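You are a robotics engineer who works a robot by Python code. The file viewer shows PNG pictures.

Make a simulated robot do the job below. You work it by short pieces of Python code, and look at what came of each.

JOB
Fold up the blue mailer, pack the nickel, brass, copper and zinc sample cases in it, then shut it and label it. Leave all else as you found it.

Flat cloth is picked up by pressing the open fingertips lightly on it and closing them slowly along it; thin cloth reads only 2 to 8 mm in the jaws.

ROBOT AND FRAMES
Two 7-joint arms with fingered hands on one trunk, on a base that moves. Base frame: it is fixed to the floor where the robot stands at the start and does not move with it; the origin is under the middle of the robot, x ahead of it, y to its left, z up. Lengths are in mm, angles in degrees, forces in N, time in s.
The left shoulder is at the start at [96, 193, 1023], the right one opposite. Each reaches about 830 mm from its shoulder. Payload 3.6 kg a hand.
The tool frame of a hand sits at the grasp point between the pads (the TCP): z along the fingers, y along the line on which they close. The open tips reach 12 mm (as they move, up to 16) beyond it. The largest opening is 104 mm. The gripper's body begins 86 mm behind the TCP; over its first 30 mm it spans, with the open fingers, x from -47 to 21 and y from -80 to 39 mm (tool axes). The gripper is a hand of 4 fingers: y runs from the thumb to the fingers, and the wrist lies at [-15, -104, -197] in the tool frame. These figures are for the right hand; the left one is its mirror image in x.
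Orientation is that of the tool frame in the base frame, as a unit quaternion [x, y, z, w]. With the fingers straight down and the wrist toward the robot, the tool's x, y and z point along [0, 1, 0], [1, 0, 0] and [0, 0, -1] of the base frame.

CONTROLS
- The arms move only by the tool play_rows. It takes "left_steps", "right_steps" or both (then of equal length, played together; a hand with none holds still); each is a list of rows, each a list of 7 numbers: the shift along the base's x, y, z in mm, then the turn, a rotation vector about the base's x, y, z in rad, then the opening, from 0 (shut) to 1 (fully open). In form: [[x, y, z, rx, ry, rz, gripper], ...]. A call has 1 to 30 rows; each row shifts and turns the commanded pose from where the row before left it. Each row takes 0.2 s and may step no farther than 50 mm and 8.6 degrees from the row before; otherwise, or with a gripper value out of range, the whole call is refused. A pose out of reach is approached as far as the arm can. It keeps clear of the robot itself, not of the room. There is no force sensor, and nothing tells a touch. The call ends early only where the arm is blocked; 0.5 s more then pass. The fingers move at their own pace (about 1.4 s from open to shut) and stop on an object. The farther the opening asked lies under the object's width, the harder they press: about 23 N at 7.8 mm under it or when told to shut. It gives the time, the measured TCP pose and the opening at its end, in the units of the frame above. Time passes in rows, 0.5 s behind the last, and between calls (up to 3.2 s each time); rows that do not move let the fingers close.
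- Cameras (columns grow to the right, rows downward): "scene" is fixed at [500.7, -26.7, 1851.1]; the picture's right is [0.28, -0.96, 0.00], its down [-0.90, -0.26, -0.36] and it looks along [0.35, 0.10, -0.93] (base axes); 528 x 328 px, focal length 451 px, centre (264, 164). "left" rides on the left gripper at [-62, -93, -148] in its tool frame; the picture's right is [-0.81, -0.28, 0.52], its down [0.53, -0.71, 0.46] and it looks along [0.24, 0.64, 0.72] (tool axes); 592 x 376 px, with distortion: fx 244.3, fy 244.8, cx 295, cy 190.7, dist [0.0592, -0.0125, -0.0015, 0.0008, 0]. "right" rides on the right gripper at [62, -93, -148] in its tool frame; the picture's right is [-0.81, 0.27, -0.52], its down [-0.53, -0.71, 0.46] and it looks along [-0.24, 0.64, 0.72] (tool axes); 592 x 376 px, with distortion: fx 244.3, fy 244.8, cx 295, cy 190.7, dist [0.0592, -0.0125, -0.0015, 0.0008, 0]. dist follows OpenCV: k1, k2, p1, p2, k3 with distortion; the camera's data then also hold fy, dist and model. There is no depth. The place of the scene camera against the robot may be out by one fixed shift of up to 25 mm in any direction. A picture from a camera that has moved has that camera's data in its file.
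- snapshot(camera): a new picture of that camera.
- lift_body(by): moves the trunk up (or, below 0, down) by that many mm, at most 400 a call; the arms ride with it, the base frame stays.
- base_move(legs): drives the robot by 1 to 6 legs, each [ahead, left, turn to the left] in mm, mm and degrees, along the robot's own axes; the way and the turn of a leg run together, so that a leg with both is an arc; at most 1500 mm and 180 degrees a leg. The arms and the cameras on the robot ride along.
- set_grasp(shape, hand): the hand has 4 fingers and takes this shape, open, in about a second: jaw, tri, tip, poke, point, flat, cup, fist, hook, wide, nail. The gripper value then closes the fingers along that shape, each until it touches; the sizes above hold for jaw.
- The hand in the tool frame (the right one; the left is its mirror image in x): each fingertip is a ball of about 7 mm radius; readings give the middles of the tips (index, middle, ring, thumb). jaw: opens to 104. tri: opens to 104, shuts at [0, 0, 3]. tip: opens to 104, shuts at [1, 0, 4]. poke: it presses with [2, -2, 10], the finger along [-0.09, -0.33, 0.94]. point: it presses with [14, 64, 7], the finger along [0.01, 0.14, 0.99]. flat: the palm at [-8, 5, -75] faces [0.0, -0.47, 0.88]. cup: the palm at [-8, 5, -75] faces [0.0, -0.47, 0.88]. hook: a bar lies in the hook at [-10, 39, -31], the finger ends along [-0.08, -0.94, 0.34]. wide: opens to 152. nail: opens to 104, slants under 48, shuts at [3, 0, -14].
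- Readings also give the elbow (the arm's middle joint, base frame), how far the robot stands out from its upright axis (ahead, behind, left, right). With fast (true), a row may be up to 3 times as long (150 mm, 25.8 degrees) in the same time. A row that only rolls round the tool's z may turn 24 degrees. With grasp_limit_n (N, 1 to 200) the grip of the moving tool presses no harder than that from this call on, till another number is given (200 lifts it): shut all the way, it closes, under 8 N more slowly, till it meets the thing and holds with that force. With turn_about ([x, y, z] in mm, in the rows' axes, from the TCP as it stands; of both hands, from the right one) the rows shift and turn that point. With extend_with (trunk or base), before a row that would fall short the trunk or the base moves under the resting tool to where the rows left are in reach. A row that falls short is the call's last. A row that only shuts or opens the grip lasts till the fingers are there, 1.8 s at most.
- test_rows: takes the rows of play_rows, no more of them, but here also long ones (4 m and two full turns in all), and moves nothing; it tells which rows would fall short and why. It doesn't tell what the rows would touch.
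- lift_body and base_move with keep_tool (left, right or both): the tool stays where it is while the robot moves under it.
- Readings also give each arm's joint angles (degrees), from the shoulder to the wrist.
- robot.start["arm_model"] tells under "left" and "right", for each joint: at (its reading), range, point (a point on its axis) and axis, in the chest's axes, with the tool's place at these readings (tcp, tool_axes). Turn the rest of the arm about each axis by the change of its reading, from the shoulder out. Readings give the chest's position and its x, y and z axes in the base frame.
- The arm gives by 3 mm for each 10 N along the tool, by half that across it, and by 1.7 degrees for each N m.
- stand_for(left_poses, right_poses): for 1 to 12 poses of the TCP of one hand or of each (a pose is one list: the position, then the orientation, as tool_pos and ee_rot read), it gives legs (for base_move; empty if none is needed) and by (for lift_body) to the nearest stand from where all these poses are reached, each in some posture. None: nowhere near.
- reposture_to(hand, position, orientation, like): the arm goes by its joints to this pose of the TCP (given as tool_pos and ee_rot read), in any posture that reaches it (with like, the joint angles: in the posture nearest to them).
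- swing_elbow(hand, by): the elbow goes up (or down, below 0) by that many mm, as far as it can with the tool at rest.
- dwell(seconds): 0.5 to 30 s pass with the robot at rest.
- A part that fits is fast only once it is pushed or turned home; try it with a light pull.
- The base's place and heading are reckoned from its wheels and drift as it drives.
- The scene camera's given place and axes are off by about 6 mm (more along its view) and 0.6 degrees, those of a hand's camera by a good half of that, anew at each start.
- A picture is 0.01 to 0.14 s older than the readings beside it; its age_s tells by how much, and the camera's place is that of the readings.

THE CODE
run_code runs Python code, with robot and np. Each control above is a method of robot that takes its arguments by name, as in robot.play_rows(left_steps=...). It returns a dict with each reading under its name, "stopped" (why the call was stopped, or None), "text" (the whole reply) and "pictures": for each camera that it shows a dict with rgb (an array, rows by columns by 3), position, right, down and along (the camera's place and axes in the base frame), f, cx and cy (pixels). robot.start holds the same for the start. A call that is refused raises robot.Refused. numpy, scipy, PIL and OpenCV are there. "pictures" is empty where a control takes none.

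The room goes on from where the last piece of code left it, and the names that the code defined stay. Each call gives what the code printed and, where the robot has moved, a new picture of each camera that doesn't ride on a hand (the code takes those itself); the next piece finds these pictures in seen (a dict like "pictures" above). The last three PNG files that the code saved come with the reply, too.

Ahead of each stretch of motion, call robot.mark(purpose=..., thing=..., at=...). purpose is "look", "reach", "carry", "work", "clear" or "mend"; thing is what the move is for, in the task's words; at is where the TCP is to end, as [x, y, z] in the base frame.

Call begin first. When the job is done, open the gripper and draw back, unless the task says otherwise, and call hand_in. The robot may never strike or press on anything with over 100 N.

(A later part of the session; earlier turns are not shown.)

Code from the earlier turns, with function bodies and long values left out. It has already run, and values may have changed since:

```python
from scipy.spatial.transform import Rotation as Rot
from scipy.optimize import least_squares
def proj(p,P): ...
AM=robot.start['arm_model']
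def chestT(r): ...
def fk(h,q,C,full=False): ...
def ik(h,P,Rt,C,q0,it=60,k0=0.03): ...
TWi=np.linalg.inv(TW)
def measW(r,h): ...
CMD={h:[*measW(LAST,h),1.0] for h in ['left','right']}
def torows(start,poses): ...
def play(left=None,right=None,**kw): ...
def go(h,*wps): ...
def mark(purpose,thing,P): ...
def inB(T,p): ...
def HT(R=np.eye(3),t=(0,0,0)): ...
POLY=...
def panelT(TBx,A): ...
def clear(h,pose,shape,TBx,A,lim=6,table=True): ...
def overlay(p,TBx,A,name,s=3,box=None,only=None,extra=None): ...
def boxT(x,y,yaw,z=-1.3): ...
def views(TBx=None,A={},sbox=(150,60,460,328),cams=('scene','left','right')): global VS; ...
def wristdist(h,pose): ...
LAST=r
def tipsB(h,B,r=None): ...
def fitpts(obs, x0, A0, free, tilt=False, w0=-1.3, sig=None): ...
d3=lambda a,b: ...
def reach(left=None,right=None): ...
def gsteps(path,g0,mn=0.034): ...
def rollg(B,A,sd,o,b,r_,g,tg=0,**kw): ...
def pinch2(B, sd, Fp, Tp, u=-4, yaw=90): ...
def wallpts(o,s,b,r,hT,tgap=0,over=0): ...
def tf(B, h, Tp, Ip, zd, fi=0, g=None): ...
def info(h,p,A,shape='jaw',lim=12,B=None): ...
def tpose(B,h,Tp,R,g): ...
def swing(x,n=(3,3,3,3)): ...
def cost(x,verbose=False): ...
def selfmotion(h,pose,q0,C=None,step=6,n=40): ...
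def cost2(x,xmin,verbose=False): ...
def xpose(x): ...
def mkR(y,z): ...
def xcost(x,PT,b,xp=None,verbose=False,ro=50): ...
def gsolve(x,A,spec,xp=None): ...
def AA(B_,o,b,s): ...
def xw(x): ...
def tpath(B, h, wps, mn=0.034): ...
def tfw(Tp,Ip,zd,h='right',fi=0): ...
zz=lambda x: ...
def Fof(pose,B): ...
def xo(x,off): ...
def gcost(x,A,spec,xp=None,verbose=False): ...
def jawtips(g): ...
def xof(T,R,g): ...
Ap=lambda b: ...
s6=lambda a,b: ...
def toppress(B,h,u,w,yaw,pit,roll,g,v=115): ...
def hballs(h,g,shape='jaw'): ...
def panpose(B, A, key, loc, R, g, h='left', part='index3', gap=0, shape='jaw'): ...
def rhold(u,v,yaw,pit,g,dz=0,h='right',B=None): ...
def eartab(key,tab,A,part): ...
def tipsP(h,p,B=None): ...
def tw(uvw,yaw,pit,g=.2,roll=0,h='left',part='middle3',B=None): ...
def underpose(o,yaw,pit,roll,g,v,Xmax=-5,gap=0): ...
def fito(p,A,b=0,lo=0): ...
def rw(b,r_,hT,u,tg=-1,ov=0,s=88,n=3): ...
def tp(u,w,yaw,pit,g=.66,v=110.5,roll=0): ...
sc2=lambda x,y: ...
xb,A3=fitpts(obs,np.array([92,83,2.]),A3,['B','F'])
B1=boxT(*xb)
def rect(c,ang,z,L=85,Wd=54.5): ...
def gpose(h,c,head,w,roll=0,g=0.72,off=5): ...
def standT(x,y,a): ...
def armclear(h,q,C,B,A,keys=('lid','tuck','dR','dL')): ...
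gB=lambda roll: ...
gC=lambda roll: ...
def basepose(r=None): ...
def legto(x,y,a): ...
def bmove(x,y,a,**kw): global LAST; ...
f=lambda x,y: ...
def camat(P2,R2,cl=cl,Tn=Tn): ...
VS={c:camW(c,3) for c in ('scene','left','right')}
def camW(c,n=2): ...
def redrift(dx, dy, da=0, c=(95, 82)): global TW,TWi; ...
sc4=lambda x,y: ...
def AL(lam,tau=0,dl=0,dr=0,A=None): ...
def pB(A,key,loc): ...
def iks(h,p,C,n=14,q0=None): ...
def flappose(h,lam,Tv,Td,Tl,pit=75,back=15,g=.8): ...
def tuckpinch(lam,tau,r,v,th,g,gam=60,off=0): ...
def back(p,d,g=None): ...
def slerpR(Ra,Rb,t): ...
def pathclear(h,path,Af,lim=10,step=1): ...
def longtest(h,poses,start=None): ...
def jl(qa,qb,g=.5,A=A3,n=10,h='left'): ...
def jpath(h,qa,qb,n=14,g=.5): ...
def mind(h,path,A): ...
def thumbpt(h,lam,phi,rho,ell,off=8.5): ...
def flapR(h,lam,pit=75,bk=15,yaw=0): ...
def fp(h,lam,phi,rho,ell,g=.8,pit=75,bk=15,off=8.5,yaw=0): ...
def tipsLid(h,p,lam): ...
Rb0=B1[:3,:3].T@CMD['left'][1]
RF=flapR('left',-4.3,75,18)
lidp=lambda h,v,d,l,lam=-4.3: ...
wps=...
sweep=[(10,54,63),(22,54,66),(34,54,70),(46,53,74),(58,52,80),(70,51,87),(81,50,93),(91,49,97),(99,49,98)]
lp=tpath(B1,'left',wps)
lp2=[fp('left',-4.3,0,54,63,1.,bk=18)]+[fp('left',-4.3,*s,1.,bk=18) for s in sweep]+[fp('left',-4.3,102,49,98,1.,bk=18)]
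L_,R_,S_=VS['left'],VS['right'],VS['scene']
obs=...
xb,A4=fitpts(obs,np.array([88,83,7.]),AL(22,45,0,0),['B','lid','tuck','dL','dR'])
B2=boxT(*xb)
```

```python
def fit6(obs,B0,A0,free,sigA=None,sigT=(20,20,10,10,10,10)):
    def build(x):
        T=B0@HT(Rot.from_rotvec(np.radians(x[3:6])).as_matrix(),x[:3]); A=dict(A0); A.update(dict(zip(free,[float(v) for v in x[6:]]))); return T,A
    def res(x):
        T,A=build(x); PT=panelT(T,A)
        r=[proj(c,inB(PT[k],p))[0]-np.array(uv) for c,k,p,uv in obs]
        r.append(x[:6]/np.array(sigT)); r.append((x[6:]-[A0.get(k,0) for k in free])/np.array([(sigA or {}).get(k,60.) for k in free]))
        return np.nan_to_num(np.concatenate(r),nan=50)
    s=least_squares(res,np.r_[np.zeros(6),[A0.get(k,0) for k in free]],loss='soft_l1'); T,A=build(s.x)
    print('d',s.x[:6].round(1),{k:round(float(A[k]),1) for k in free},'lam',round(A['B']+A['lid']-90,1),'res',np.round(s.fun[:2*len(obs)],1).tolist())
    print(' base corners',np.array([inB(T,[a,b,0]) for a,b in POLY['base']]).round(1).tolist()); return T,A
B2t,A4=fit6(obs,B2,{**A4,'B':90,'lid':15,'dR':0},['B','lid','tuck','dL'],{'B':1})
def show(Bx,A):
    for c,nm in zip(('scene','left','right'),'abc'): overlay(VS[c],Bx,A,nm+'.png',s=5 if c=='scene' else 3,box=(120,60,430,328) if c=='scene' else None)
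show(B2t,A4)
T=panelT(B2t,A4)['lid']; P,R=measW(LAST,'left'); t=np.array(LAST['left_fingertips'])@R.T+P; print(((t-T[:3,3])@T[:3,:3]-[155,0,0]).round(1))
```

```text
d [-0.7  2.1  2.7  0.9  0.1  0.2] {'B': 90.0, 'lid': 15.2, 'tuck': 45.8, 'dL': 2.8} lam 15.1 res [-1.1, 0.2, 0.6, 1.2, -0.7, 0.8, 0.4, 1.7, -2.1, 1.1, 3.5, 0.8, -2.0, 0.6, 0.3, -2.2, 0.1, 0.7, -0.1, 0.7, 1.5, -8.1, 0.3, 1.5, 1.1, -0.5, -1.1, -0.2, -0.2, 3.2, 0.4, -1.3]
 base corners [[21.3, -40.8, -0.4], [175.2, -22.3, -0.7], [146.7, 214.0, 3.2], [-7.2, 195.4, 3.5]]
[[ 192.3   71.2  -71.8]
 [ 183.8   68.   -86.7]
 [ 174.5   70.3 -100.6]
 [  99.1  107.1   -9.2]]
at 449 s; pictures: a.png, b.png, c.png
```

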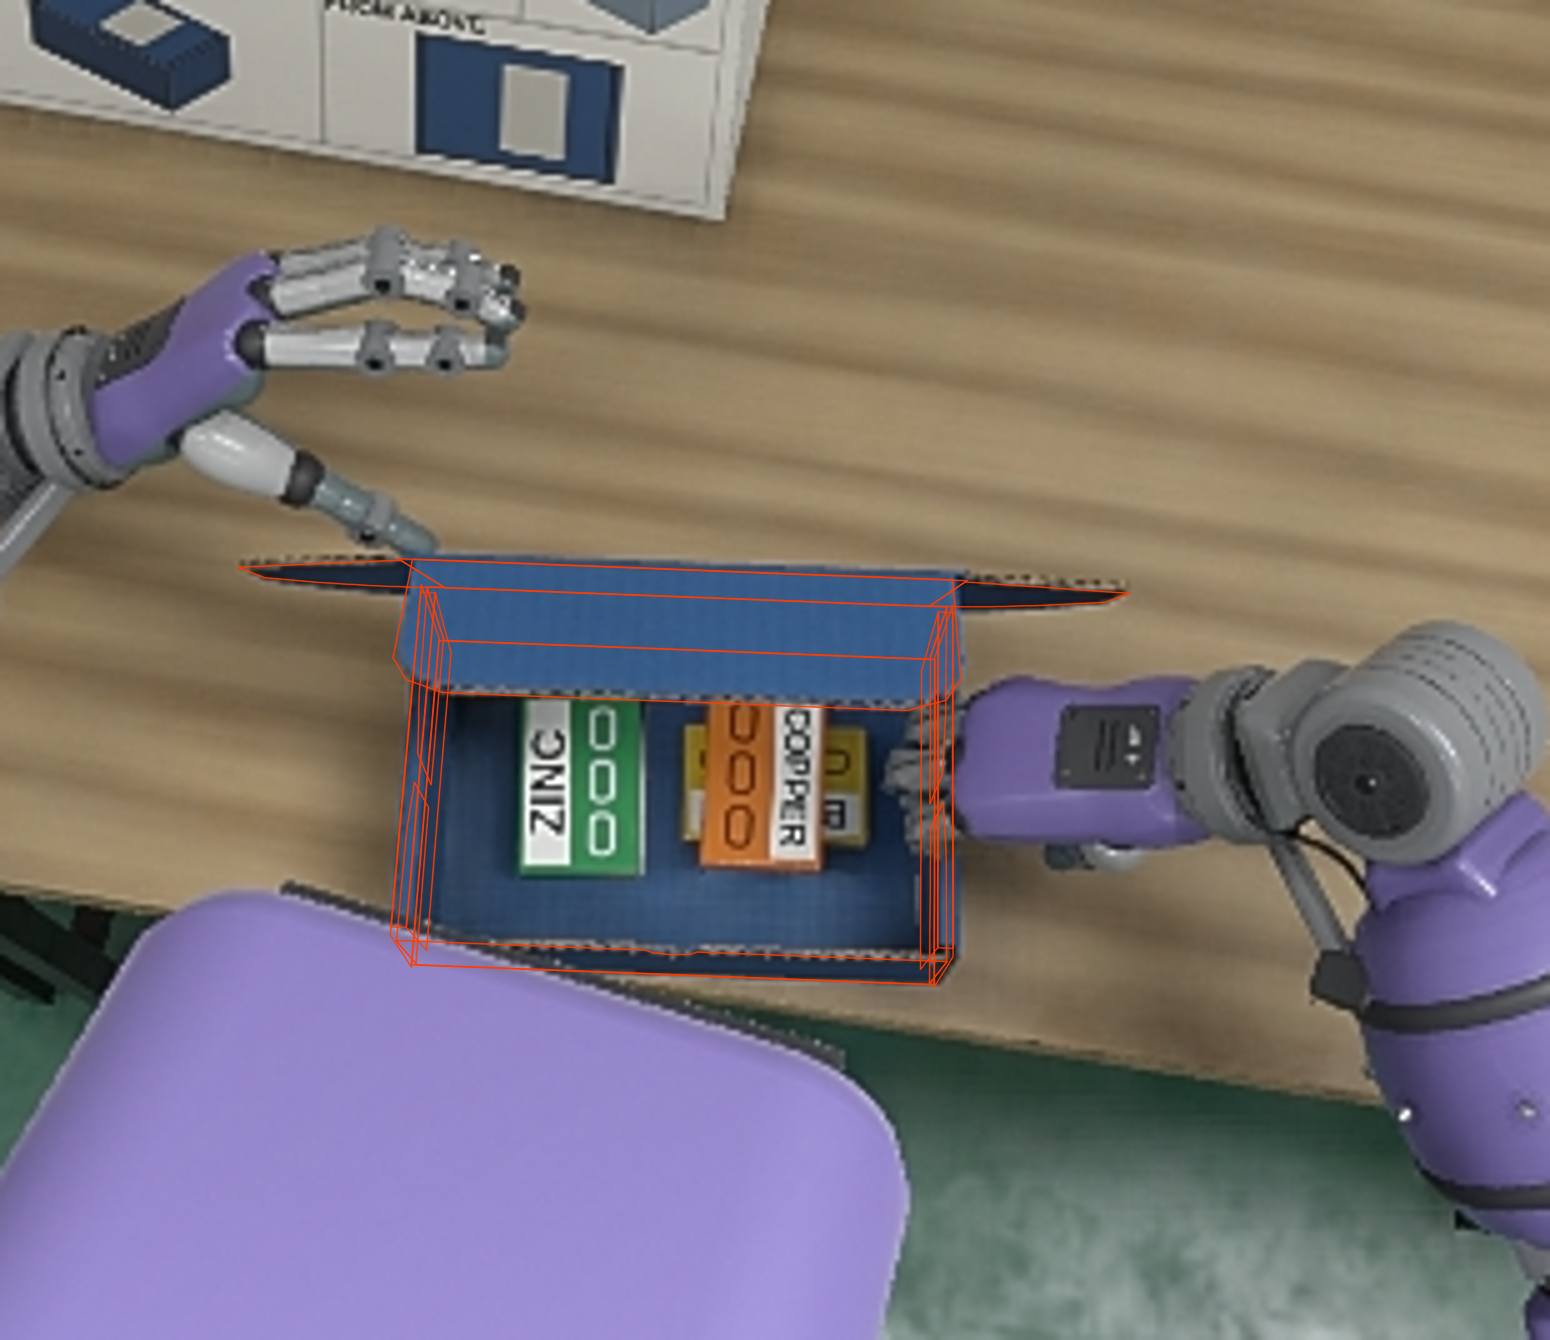

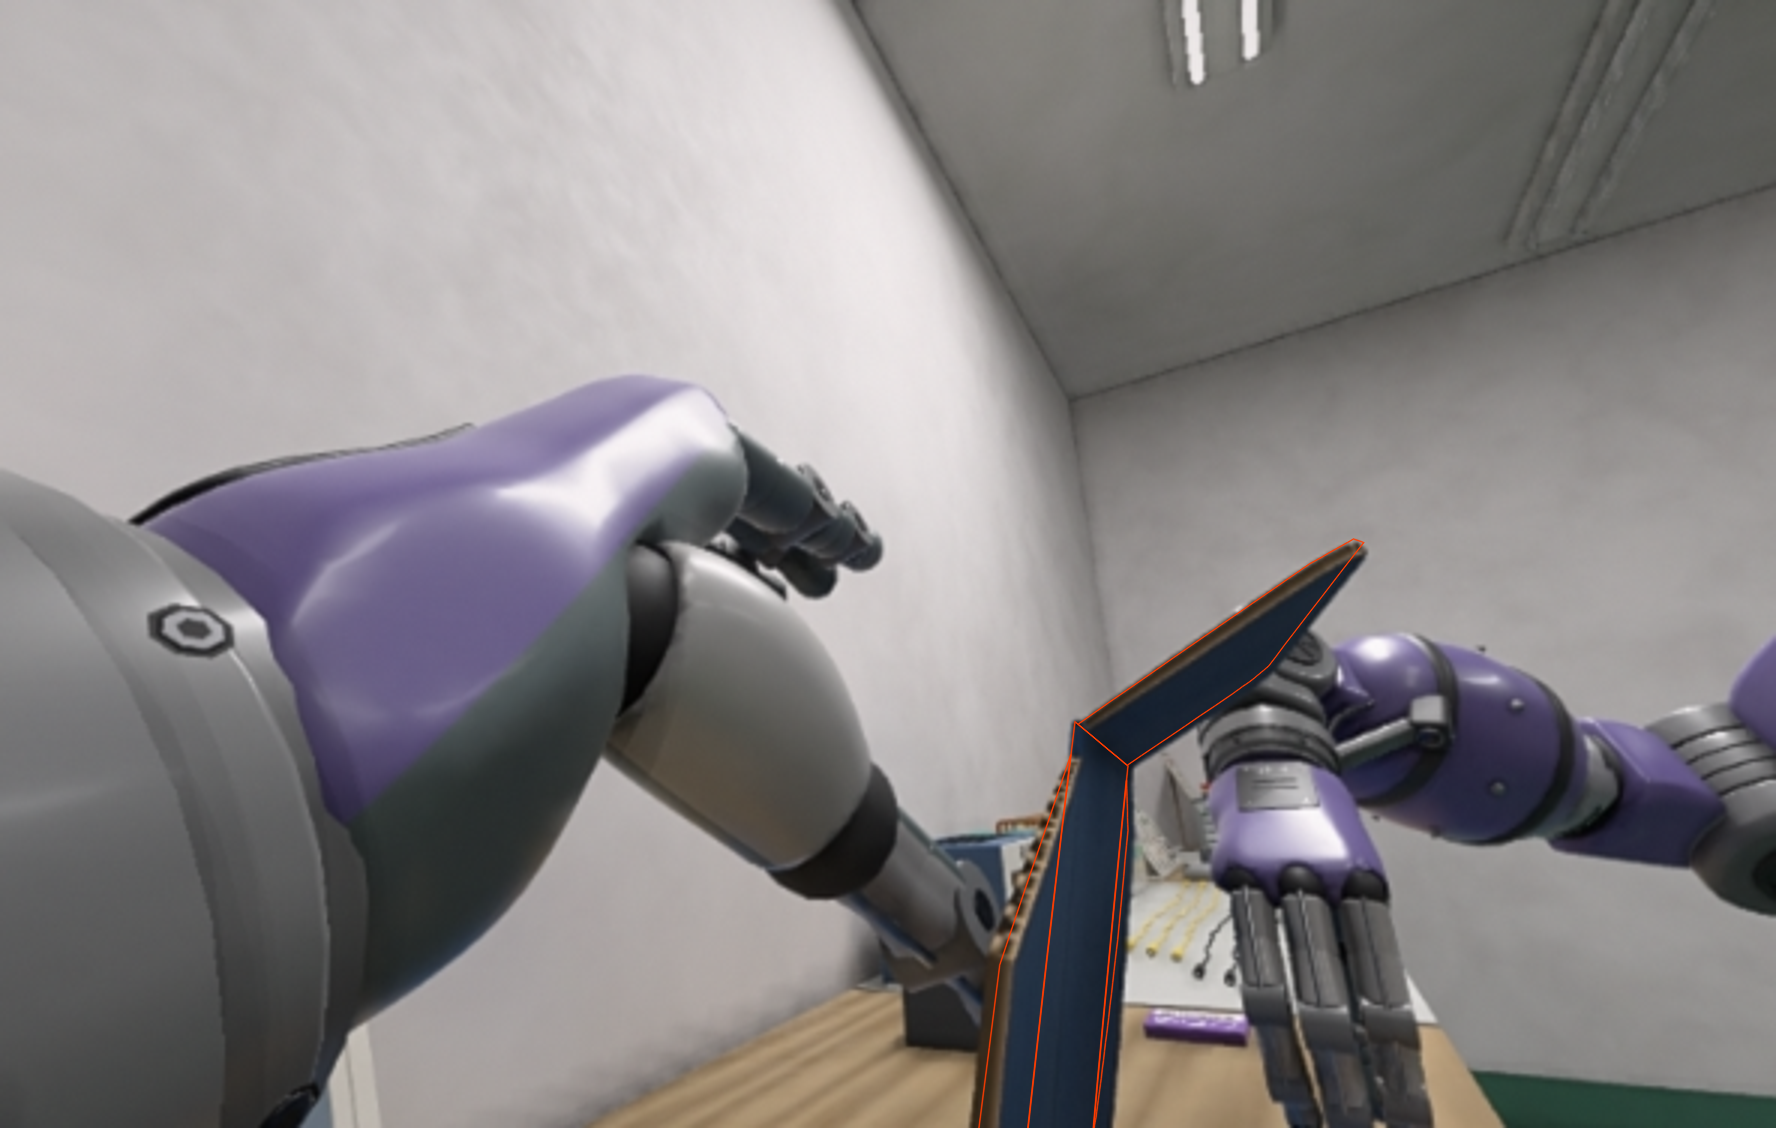

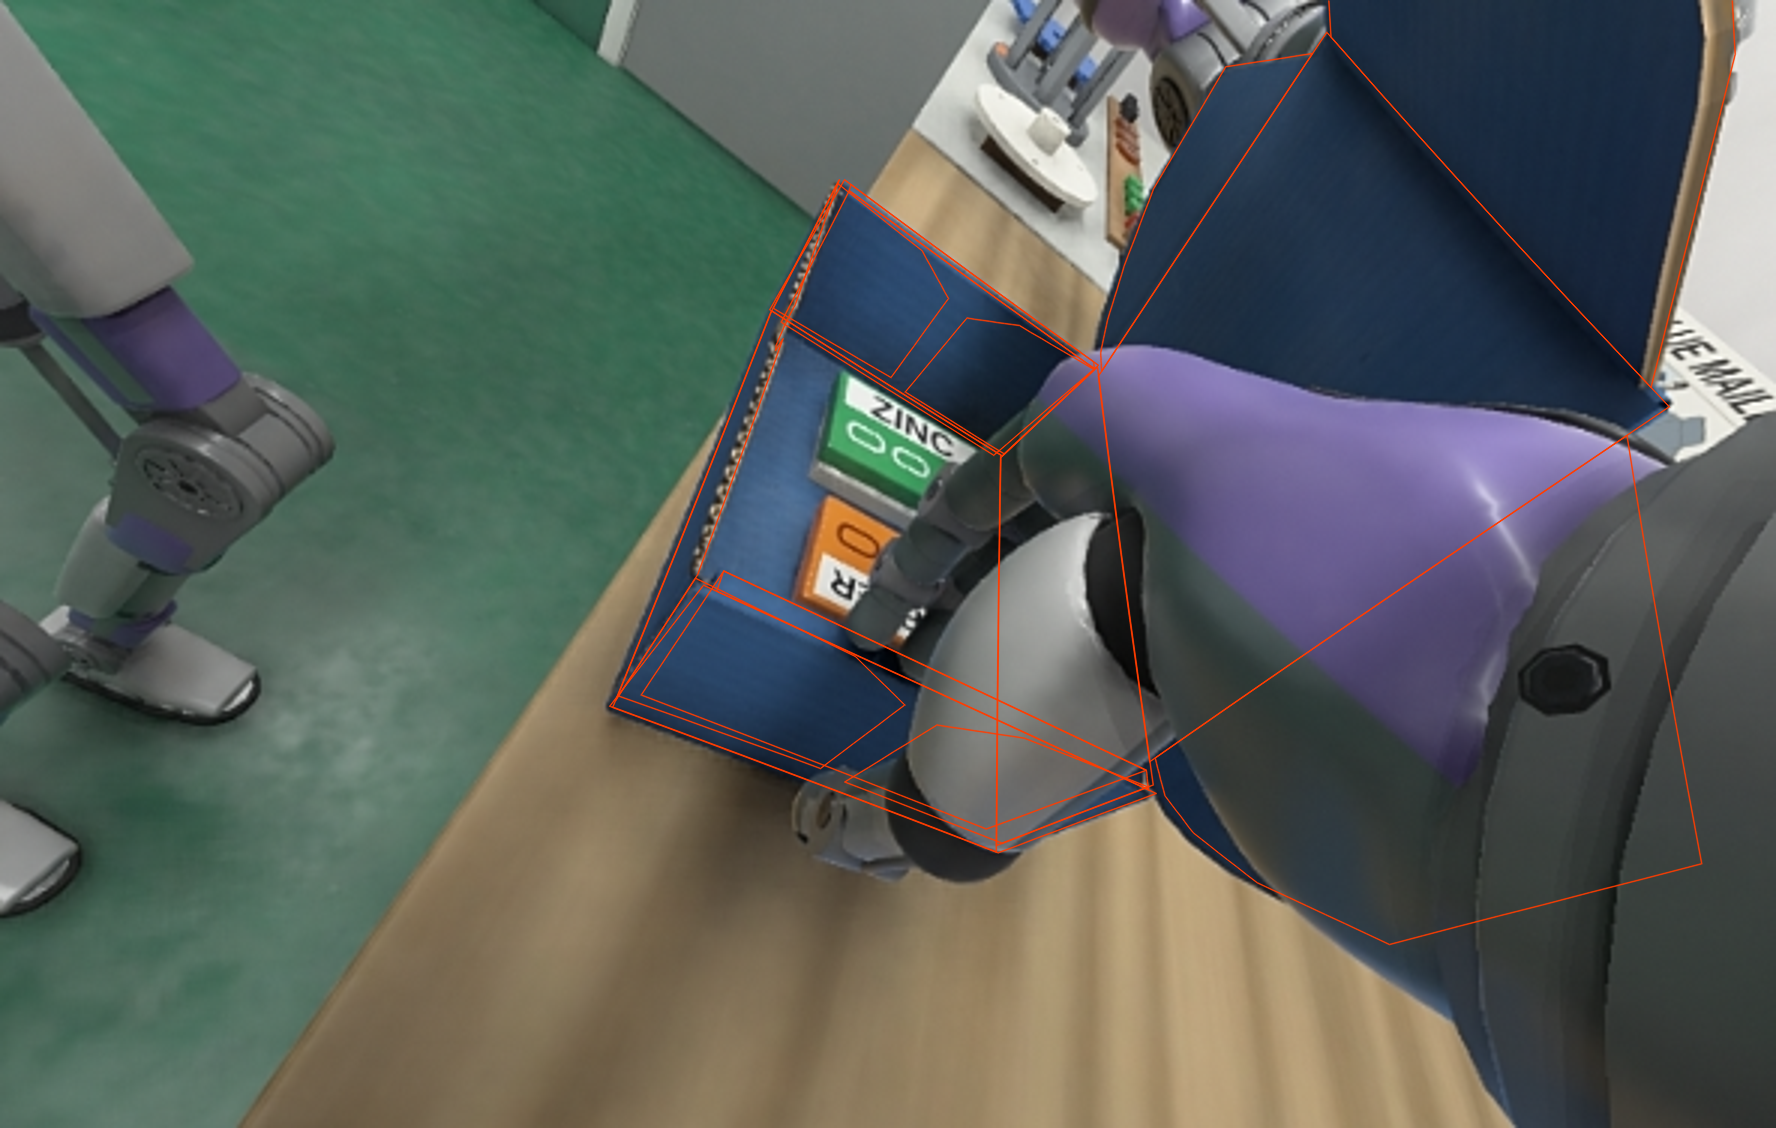

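```python
B1old=B1.copy(); B1=boxT(84.3,85.5,6.8); A3={**A3,'B':86.}
def lidF(A,B=None): return panelT(B1 if B is None else B,A)['lid']
def fpinch(h,lam,phi,th,gam,g,rho=42,ell=100,B=None,A=None,bk=0):
    sg=1 if h=='left' else -1; T=lidF(AL(lam,A=A),B); f=np.radians(phi); t=np.radians(th); c=np.radians(gam)
    er=np.array([0,sg*np.cos(t),np.sin(t)]); n=np.array([0,sg*np.sin(t),-np.cos(t)]); y=-n; z=-(np.cos(c)*np.array([1.,0,0])+np.sin(c)*er)
    R=T[:3,:3]@np.c_[np.cross(y,z),y,z]; P=inB(T,[155+ell,sg*(108.5+rho*np.cos(f)),rho*np.sin(f)])
    return (P-R@np.array([0,-.5,3.5+bk]),R,g)
C=TWi@chestT(LAST)
seq=[(6,0,15),(0,45,48),(0,75,77),(0,100,100),(22,100,100),(45,100,100)]
for gam in (45,60,75):
  for h in ('left','right'):
    print('gam',gam,h)
    for lam,phi,th in seq:
        p=fpinch(h,lam,phi,th,gam,0); s=iks(h,p,C,8); s=[x for x in s if x[0][1]<95]
        c=clear(h,p,'jaw',B1,AL(lam,47,phi,phi),lim=15); c.pop('dL' if h=='left' else 'dR',None)
        print('  ',lam,phi,'wd',wristdist(h,p),(p[0]+p[1]@[15 if h=='left' else -15,-104,-197.]).round(0),c,[(q.round(0).astype(int).tolist(),round(m)) for q,m,el in s[:2]])
```

```text
gam 45 left
   6 0 wd 480 [170. 402. 334.] {} [([89, 52, -57, 86, -55, 90, 35], 25)]
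   0 45 wd 385 [ 73. 389. 328.] {} [([64, 59, -33, 112, -71, 66, 73], 32), ([68, 62, -39, 112, 112, -63, -108], 32)]
   0 75 wd 293 [ -7. 326. 328.] {} [([92, 71, -75, 133, -113, 35, 135], 11)]
   0 100 wd 257 [-42. 252. 328.] {'tuck': (14.9, 'ring1', 'in')} [([46, 27, -21, 141, 29, -86, -41], 3), ([86, 58, -70, 141, 31, -63, -1], 3)]
   22 100 wd 225 [-122.  243.  239.] {'tuck': (14.9, 'ring1', 'in')} []
   45 100 wd 294 [-164.  237.  121.] {'tuck': (14.9, 'ring1', 'in')} [([-9, 3, -10, 133, -109, 14, 22], 11), ([-5, 18, -20, 133, 137, 5, 143], 11)]
gam 45 right
   6 0 wd 546 [ 242. -202.  334.] {} [([111, 39, -89, 61, -41, 98, 13], 17), ([96, 35, -57, 61, 119, -108, -158], 7)]
   0 45 wd 455 [ 145. -212.  328.] {} [([99, 57, -76, 93, -47, 66, 49], 49), ([73, 46, -35, 93, 111, -84, -120], 31)]
   0 75 wd 356 [  52. -170.  328.] {} [([55, 43, -20, 119, 82, -70, -83], 25), ([85, 64, -63, 119, -83, 42, 97], 25)]
   0 100 wd 300 [   1. -106.  328.] {'tuck': (14.9, 'ring1', 'in')} [([49, 28, -17, 132, 47, -80, -57], 12), ([95, 61, -77, 132, 47, -44, -21], 12)]
   22 100 wd 258 [ -79. -116.  239.] {'tuck': (14.9, 'ring1', 'in')} [([90, 67, -98, 141, -21, -39, 16], 3), ([115, 63, -126, 141, 150, 44, -147], 3)]
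   45 100 wd 314 [-122. -121.  121.] {'tuck': (14.9, 'ring1', 'in')} [([6, 37, -22, 129, 52, 2, -112], 15), ([5, 35, -19, 129, -64, 2, 2], 15)]
gam 60 left
   6 0 wd 486 [161. 435. 294.] {} [([103, 59, -86, 84, -31, 79, 9], 36), ([88, 57, -63, 83, -42, 84, 17], 31)]
   0 45 wd 372 [ 45. 409. 289.] {} [([45, 57, -17, 115, -69, 59, 57], 29), ([61, 69, -42, 115, -54, 45, 48], 29)]
   0 75 wd 271 [-42. 330. 289.] {} [([30, 29, -1, 138, -123, 68, 96], 6), ([39, 60, -24, 138, 53, -39, -60], 6)]
   0 100 wd 238 [-75. 242. 289.] {} []
   22 100 wd 250 [-139.  234.  190.] {} [([27, 46, -48, 142, -42, -47, -14], 2), ([82, 54, -108, 142, 132, 74, -164], 2)]
   45 100 wd 343 [-160.  232.   69.] {'F': (0.6, 'thball', 'out'), 'eFL': (2.7, 'thball', 'out'), 'oL': (1.1, 'thball', 'in'), 'sL': (0.8, 'thball', 'out'), 'iL': (2.4, 'thball', 'in')} [([29, 47, -65, 122, -100, -53, 24], 22), ([43, 49, -83, 122, -94, -64, 23], 22)]
gam 60 right
   6 0 wd 557 [ 241. -236.  294.] {} [([105, 40, -85, 56, -34, 100, 0], 15)]
   0 45 wd 446 [ 122. -239.  289.] {} [([80, 59, -57, 96, -45, 63, 35], 48), ([64, 50, -31, 96, -61, 74, 44], 41)]
   0 75 wd 335 [  19. -182.  289.] {} [([40, 34, -6, 124, 77, -68, -99], 20), ([127, 68, -121, 124, -46, 6, 54], 20)]
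   0 100 wd 276 [ -34. -104.  289.] {} [([37, 28, -16, 137, 37, -66, -67], 7), ([54, 52, -41, 137, 30, -49, -38], 7)]
   22 100 wd 275 [ -97. -112.  190.] {} [([10, 22, -10, 137, 40, -31, -101], 7), ([19, 44, -27, 137, -3, -22, -46], 7)]
   45 100 wd 359 [-119. -114.   69.] {'F': (0.6, 'thball', 'out'), 'eFR': (2.7, 'thball', 'out'), 'oR': (1.1, 'thball', 'in'), 'sR': (0.8, 'thball', 'out'), 'iR': (2.3, 'thball', 'in')} [([7, 33, -25, 118, 14, 21, -87], 26), ([4, 27, -18, 118, -9, 21, -67], 26)]
gam 75 left
   6 0 wd 501 [157. 457. 247.] {} [([91, 58, -77, 79, -24, 82, -6], 33), ([81, 56, -60, 79, -32, 85, 0], 30)]
   0 45 wd 375 [ 25. 423. 242.] {} [([44, 68, -31, 114, -41, 40, 21], 30), ([56, 73, -48, 114, -29, 36, 11], 30)]
   0 75 wd 271 [-65. 332. 242.] {} [([18, 33, -2, 138, -122, 44, 81], 6), ([110, 74, -118, 138, 137, 26, -148], 6)]
   0 100 wd 243 [-98. 235. 242.] {} [([32, 38, -36, 144, -11, -55, -37], 0), ([85, 56, -94, 144, -24, -68, 8], 0)]
   22 100 wd 291 [-142.  230.  138.] {} [([-4, -2, -10, 134, -116, 15, 21], 10), ([29, 48, -58, 134, -73, -47, 3], 10)]
   45 100 wd 395 [-143.  230.   20.] {'F': (-18.7, 'thball', 'out'), 'eFL': (-16.2, 'thball', 'in'), 'oL': (-15.2, 'thball', 'in'), 'sL': (-16.5, 'thball', 'out'), 'iL': (-14.3, 'thball', 'in')} [([41, 44, -80, 109, -111, -68, 27], 35), ([0, 11, -18, 109, -3, 37, -98], 34)]
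gam 75 right
   6 0 wd 574 [ 242. -259.  247.] {} [([104, 37, -95, 47, -18, 104, -17], 11), ([96, 37, -75, 47, -32, 107, -11], 8)]
   0 45 wd 450 [ 106. -256.  242.] {} [([57, 51, -29, 95, -49, 68, 24], 47), ([49, 32, -4, 95, 109, -87, -145], 27)]
   0 75 wd 334 [  -3. -190.  242.] {} [([90, 73, -89, 124, 23, 5, -35], 20), ([29, 24, 3, 124, 80, -63, -121], 20)]
   0 100 wd 275 [ -58. -103.  242.] {} [([27, 30, -17, 137, 28, -45, -75], 7), ([38, 48, -35, 137, 10, -37, -44], 7)]
   22 100 wd 311 [-102. -108.  138.] {} [([10, 31, -20, 129, 37, -2, -105], 15), ([11, 34, -22, 129, -32, -2, -36], 15)]
   45 100 wd 410 [-103. -108.   20.] {'F': (-18.7, 'thball', 'out'), 'eFR': (-16.2, 'thball', 'in'), 'oR': (-15.2, 'thball', 'in'), 'sR': (-16.5, 'thball', 'out'), 'iR': (-14.4, 'thball', 'in'), 'table': (10.4, 'cam')} [([23, 41, -47, 105, 36, 47, -115], 39), ([44, 49, -77, 105, -121, -60, 49], 39)]
at 449 s; pictures: none, as the robot has not moved
```

```python
Bend=boxT(102,85,0.5)
def Bmix(t,Ba=None,Bb=None):
    Ba=B1 if Ba is None else Ba; Bb=Bend if Bb is None else Bb
    return HT(slerpR(Ba[:3,:3],Bb[:3,:3],t),Ba[:3,3]*(1-t)+Bb[:3,3]*t)
seq=[(6,0,15,0),(2,25,32,.1),(0,45,46,.3),(0,75,66,.7),(0,100,82,1),(22,100,82,1),(43,100,82,1)]
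for dz in (0,80):
  Cz=C.copy(); Cz[2,3]+=dz
  for gam in (48,):
    for h in ('left','right'):
        print('dz',dz,'gam',gam,h); q=np.array([89,52,-57,86,-55,90,35.]) if h=='left' else np.array([111,39,-89,61,-41,98,13.])
        for lam,phi,th,t in seq:
            Bx=Bmix(t); p=fpinch(h,lam,phi,th,gam,0,B=Bx); q,e,m=ik(h,p[0],p[1],Cz,q,it=40); w=p[0]+p[1]@[15 if h=='left' else -15,-104,-197.]
            c=clear(h,p,'jaw',Bx,AL(lam,47,phi,phi),lim=15); c.pop('dL' if h=='left' else 'dR',None)
            print('  ',lam,phi,'wd',round(np.linalg.norm(w-inB(Cz,AM[h]['point'][1]))),w.round(0),c,q.round(0).astype(int).tolist(),round(m),round(e[0],1),fk(h,q,Cz,True)[2][3].round(0))
print({k:v for k,v in LAST.items() if k not in('text','pictures') and not k.startswith('left') and not k.startswith('right')})
```

```text
dz 0 gam 48 left
   6 0 wd 480 [167. 409. 327.] {} [92, 54, -64, 85, -50, 87, 30] 28 0.0 [-101.  517.  310.]
   2 25 wd 438 [122. 410. 321.] {} [88, 62, -64, 98, -49, 69, 44] 46 0.0 [-136.  542.  314.]
   0 45 wd 402 [ 88. 396. 321.] {} [87, 66, -64, 108, -54, 55, 57] 36 0.0 [-154.  554.  319.]
   0 75 wd 348 [ 43. 354. 321.] {} [89, 69, -70, 121, -77, 36, 90] 23 0.0 [-161.  559.  327.]
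   0 100 wd 317 [ 18. 307. 321.] {} [84, 63, -65, 128, -115, 38, 132] 16 0.0 [-146.  545.  304.]
   22 100 wd 271 [-62. 307. 242.] {} [29, 50, -23, 138, -141, 36, 110] 6 0.0 [-256.  511.  174.]
   43 100 wd 305 [-105.  306.  143.] {} [8, 41, -19, 131, -125, 9, 59] 13 0.0 [-340.  476.  143.]
dz 0 gam 48 right
   6 0 wd 548 [ 241. -210.  327.] {} [111, 39, -90, 60, -39, 97, 10] 18 0.0 [ -37. -283.  356.]
   2 25 wd 503 [ 191. -224.  321.] {} [106, 51, -85, 78, -38, 80, 27] 35 0.0 [ -77. -330.  347.]
   0 45 wd 454 [ 141. -221.  321.] {} [102, 59, -81, 93, -42, 63, 43] 51 0.0 [-113. -358.  341.]
   0 75 wd 373 [  65. -187.  321.] {} [102, 66, -83, 115, -63, 36, 75] 29 0.0 [-148. -381.  347.]
   0 100 wd 324 [  22. -139.  321.] {} [96, 65, -79, 126, -112, 32, 131] 18 0.0 [-144. -376.  332.]
   22 100 wd 277 [ -58. -139.  242.] {} [33, 54, -28, 137, -140, 32, 112] 7 0.0 [-249. -352.  194.]
   43 100 wd 310 [-101. -140.  143.] {} [11, 45, -23, 130, -125, 6, 62] 14 0.0 [-329. -318.  155.]
dz 80 gam 48 left
   6 0 wd 496 [167. 409. 327.] {} [84, 52, -65, 80, -54, 83, 22] 32 0.0 [-103.  507.  358.]
   2 25 wd 456 [122. 410. 321.] {} [79, 59, -64, 93, -52, 66, 35] 49 0.0 [-137.  533.  361.]
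   0 45 wd 422 [ 88. 396. 321.] {} [76, 63, -64, 102, -56, 51, 48] 42 0.0 [-156.  545.  366.]
   0 75 wd 371 [ 43. 354. 321.] {} [79, 66, -72, 115, -79, 29, 80] 29 0.0 [-163.  551.  375.]
   0 100 wd 342 [ 18. 307. 321.] {} [66, 59, -59, 122, -123, 33, 125] 22 0.0 [-163.  534.  333.]
   22 100 wd 320 [-62. 307. 242.] {} [20, 43, -24, 127, -136, 26, 91] 17 0.0 [-291.  484.  225.]
   43 100 wd 371 [-105.  306.  143.] {} [21, 50, -45, 115, -119, -15, 55] 29 0.0 [-289.  505.  245.]
dz 80 gam 48 right
   6 0 wd 562 [ 241. -210.  327.] {} [103, 36, -90, 54, -42, 95, 2] 20 0.0 [ -33. -267.  397.]
   2 25 wd 519 [ 191. -224.  321.] {} [98, 47, -85, 72, -41, 77, 19] 38 0.0 [ -74. -317.  390.]
   0 45 wd 472 [ 141. -221.  321.] {} [93, 56, -82, 88, -44, 60, 33] 55 0.0 [-110. -348.  387.]
   0 75 wd 395 [  65. -187.  321.] {} [91, 63, -85, 109, -62, 30, 63] 35 0.0 [-145. -373.  394.]
   0 100 wd 348 [  22. -139.  321.] {} [78, 61, -73, 121, -121, 27, 127] 23 0.0 [-153. -366.  361.]
   22 100 wd 325 [ -58. -139.  242.] {} [24, 47, -28, 126, -135, 23, 93] 18 0.0 [-281. -325.  239.]
   43 100 wd 375 [-101. -140.  143.] {} [25, 52, -49, 114, -120, -17, 58] 30 0.0 [-280. -339.  254.]
{'stopped': None, 'clock': 448.6, 'trunk travel left (down, up)': [-418.0, 118.0], 'robot x, y, heading': [287.7, -3.5, 7.4], 'stands out': [579.0, 260.0, 491.0, 473.0], 'chest position': [333.1, 3.2, 1194.5], 'chest axes': [[0.8862, 0.1166, -0.4485], [-0.1309, 0.9914, -0.0008], [0.4445, 0.0594, 0.8938]]}
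at 449 s; pictures: none, as the robot has not moved
```

```python
gam=48
pinL=fpinch('left',6,0,15,gam,.4); pinR=fpinch('right',6,0,15,gam,.4)
preL=back(pinL,62,.5); preR=back(pinR,62,.5)
P0,R0,_=CMD['left']; ub=B1[:3,0]; vb=B1[:3,1]
lp=go('left',(P0+ub*16+vb*10+[0,0,-2],R0,1.,3),(P0+ub*18+vb*48+[0,0,10],slerpR(R0,preL[1],.25),.85,4),(preL[0]+ub*6+vb*8+[0,0,4],slerpR(R0,preL[1],.75),.62,6),(*preL,5))
lp=gsteps(lp,1.); lp[-1]=preL
P0r,R0r,_=CMD['right']
rp=[tuple(CMD['right'])]*2+go('right',(P0r+[0,-2,26],R0r,.34,3),(P0r+[10,-50,85],slerpR(R0r,preR[1],.35),.42,5),(*preR,9))
rp=gsteps(rp,.34); rp[-1]=preR
for lamx in (3,15):
    print('L',lamx); pathclear('left',lp,AL(lamx,47),10); print('R'); pathclear('right',rp,AL(lamx,47),10)
print(reach(left=lp,right=rp))
tl=[pinL]+[fpinch('left',l,f,t,gam,0,B=Bmix(b)) for l,f,t,b in seq[1:]]; tr=[pinR]+[fpinch('right',l,f,t,gam,0,B=Bmix(b)) for l,f,t,b in seq[1:]]
lp_=lp+[lp[-1]]*(len(rp)-len(lp))
print(len(lp_)); t=robot.test_rows(left_steps=torows(CMD['left'],lp_+tl),right_steps=torows(CMD['right'],rp+tr)); print(t['text'][:900])
```

```text
L 3
   0 [161. 180. 230.] {'lid': (-0.3, 'th3', 'in'), 'dL': (-13.0, 'th1', 'in')} {}
   1 [167. 184. 229.] {'lid': (-6.2, 'th3', 'in'), 'dL': (-11.2, 'th2', 'out')} {}
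   2 [170. 190. 229.] {'lid': (-8.0, 'th3', 'in'), 'dL': (-9.4, 'th2', 'out')} {}
   3 [170. 197. 231.] {'lid': (-0.6, 'th3', 'out'), 'dL': (-5.9, 'th2', 'out')} {}
   4 [170. 206. 235.] {'dL': (1.7, 'th2', 'out')} {}
R
   0 [ 68. -59.  79.] {'eFR': (-2.0, 'index3', 'in'), 'oR': (-6.2, 'middle3', 'in'), 'sR': (-7.0, 'index3', 'out'), 'iR': (-4.7, 'index3', 'in')} {}
   1 [ 68. -59.  79.] {'eFR': (-2.0, 'index3', 'in'), 'oR': (-6.2, 'middle3', 'in'), 'sR': (-7.0, 'index3', 'out'), 'iR': (-4.7, 'index3', 'in')} {}
   2 [ 68. -59.  85.] {'eFR': (3.7, 'index3', 'in'), 'oR': (-0.5, 'middle3', 'in'), 'sR': (-2.0, 'middle3', 'out'), 'iR': (-0.1, 'index3', 'in')} {}
   3 [ 68. -60.  95.] {'oR': (9.3, 'middle3', 'out'), 'sR': (7.8, 'middle3', 'out'), 'iR': (9.5, 'index3', 'in')} {}
L 15
   0 [161. 180. 230.] {'lid': (0.9, 'th3', 'out'), 'dL': (1.8, 'th3', 'out')} {}
   1 [167. 184. 229.] {'lid': (7.4, 'th3', 'out'), 'dL': (8.3, 'th3', 'out')} {}
R
   0 [ 68. -59.  79.] {'eFR': (-2.0, 'index3', 'in'), 'oR': (-6.2, 'middle3', 'in'), 'sR': (-7.0, 'index3', 'out'), 'iR': (-4.7, 'index3', 'in')} {}
   1 [ 68. -59.  79.] {'eFR': (-2.0, 'index3', 'in'), 'oR': (-6.2, 'middle3', 'in'), 'sR': (-7.0, 'index3', 'out'), 'iR': (-4.7, 'index3', 'in')} {}
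   2 [ 68. -59.  85.] {'eFR': (3.7, 'index3', 'in'), 'oR': (-0.5, 'middle3', 'in'), 'sR': (-2.0, 'middle3', 'out'), 'iR': (-0.1, 'index3', 'in')} {}
   3 [ 68. -60.  95.] {'oR': (9.3, 'middle3', 'out'), 'sR': (7.8, 'middle3', 'out'), 'iR': (9.5, 'index3', 'in')} {}
every row is in reach
19
every row is in reach
left fingertips at the last pose, as now bent (base frame): [[714.0, 100.0, 912.0], [715.0, 96.0, 929.0], [711.0, 94.0, 945.0], [707.0, 218.0, 927.0]]
right fingertips at the last pose, as now bent (base frame): [[736.0, -22.0, 916.0], [735.0, -19.0, 933.0], [731.0, -19.0, 949.0], [747.0, -70.0, 926.0]]
at 449 s; pictures: scene
```

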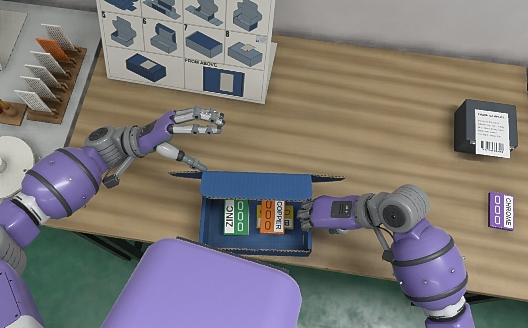

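```python
lp=go('left',(P0+ub*21+vb*8+[0,0,-1],R0,1.,3),(P0+ub*22+vb*48+[0,0,10],slerpR(R0,preL[1],.25),.85,4),(preL[0]+ub*6+vb*8+[0,0,4],slerpR(R0,preL[1],.75),.62,6),(*preL,5))
lp=gsteps(lp,1.); lp[-1]=preL; pathclear('left',lp[4:],AL(3,47),10)
mark('mend','dust flaps of the blue mailer',preL[0])
r=play(left=lp,right=rp)
views(B1,AL(5,47),sbox=(120,60,430,328))
```

```text
0 [174. 206. 235.] {'dL': (6.4, 'th2', 'out')} {}
t 455.0 stopped: None chest [335.9, 3.5, 1194.1]
left W [115.18 289.09 217.92] err [-0.22  1.09  0.24] [-0.13  0.14  0.  ] w 51.9 q [103.2, 63.7, -74.3, 88.5, -41.3, 88.6, 27.3] 
   tips [[-6.2, 32.3, 4.2], [11.2, 34.0, 4.2], [26.5, 33.5, 0.0], [0.3, -33.2, 3.6]]
right W [ 161.75 -104.56  218.92] err [-0.39 -0.56  1.24] [-0.12  0.17 -0.13] w 50.5 q [97.6, 41.3, -54.6, 62.2, -56.6, 113.4, 21.2] 
   tips [[5.9, 31.8, 3.7], [-11.2, 32.9, 4.3], [-27.5, 33.3, 1.0], [0.0, -33.5, 3.0]]
at 455 s; pictures: scene, a.png, b.png, c.png
```

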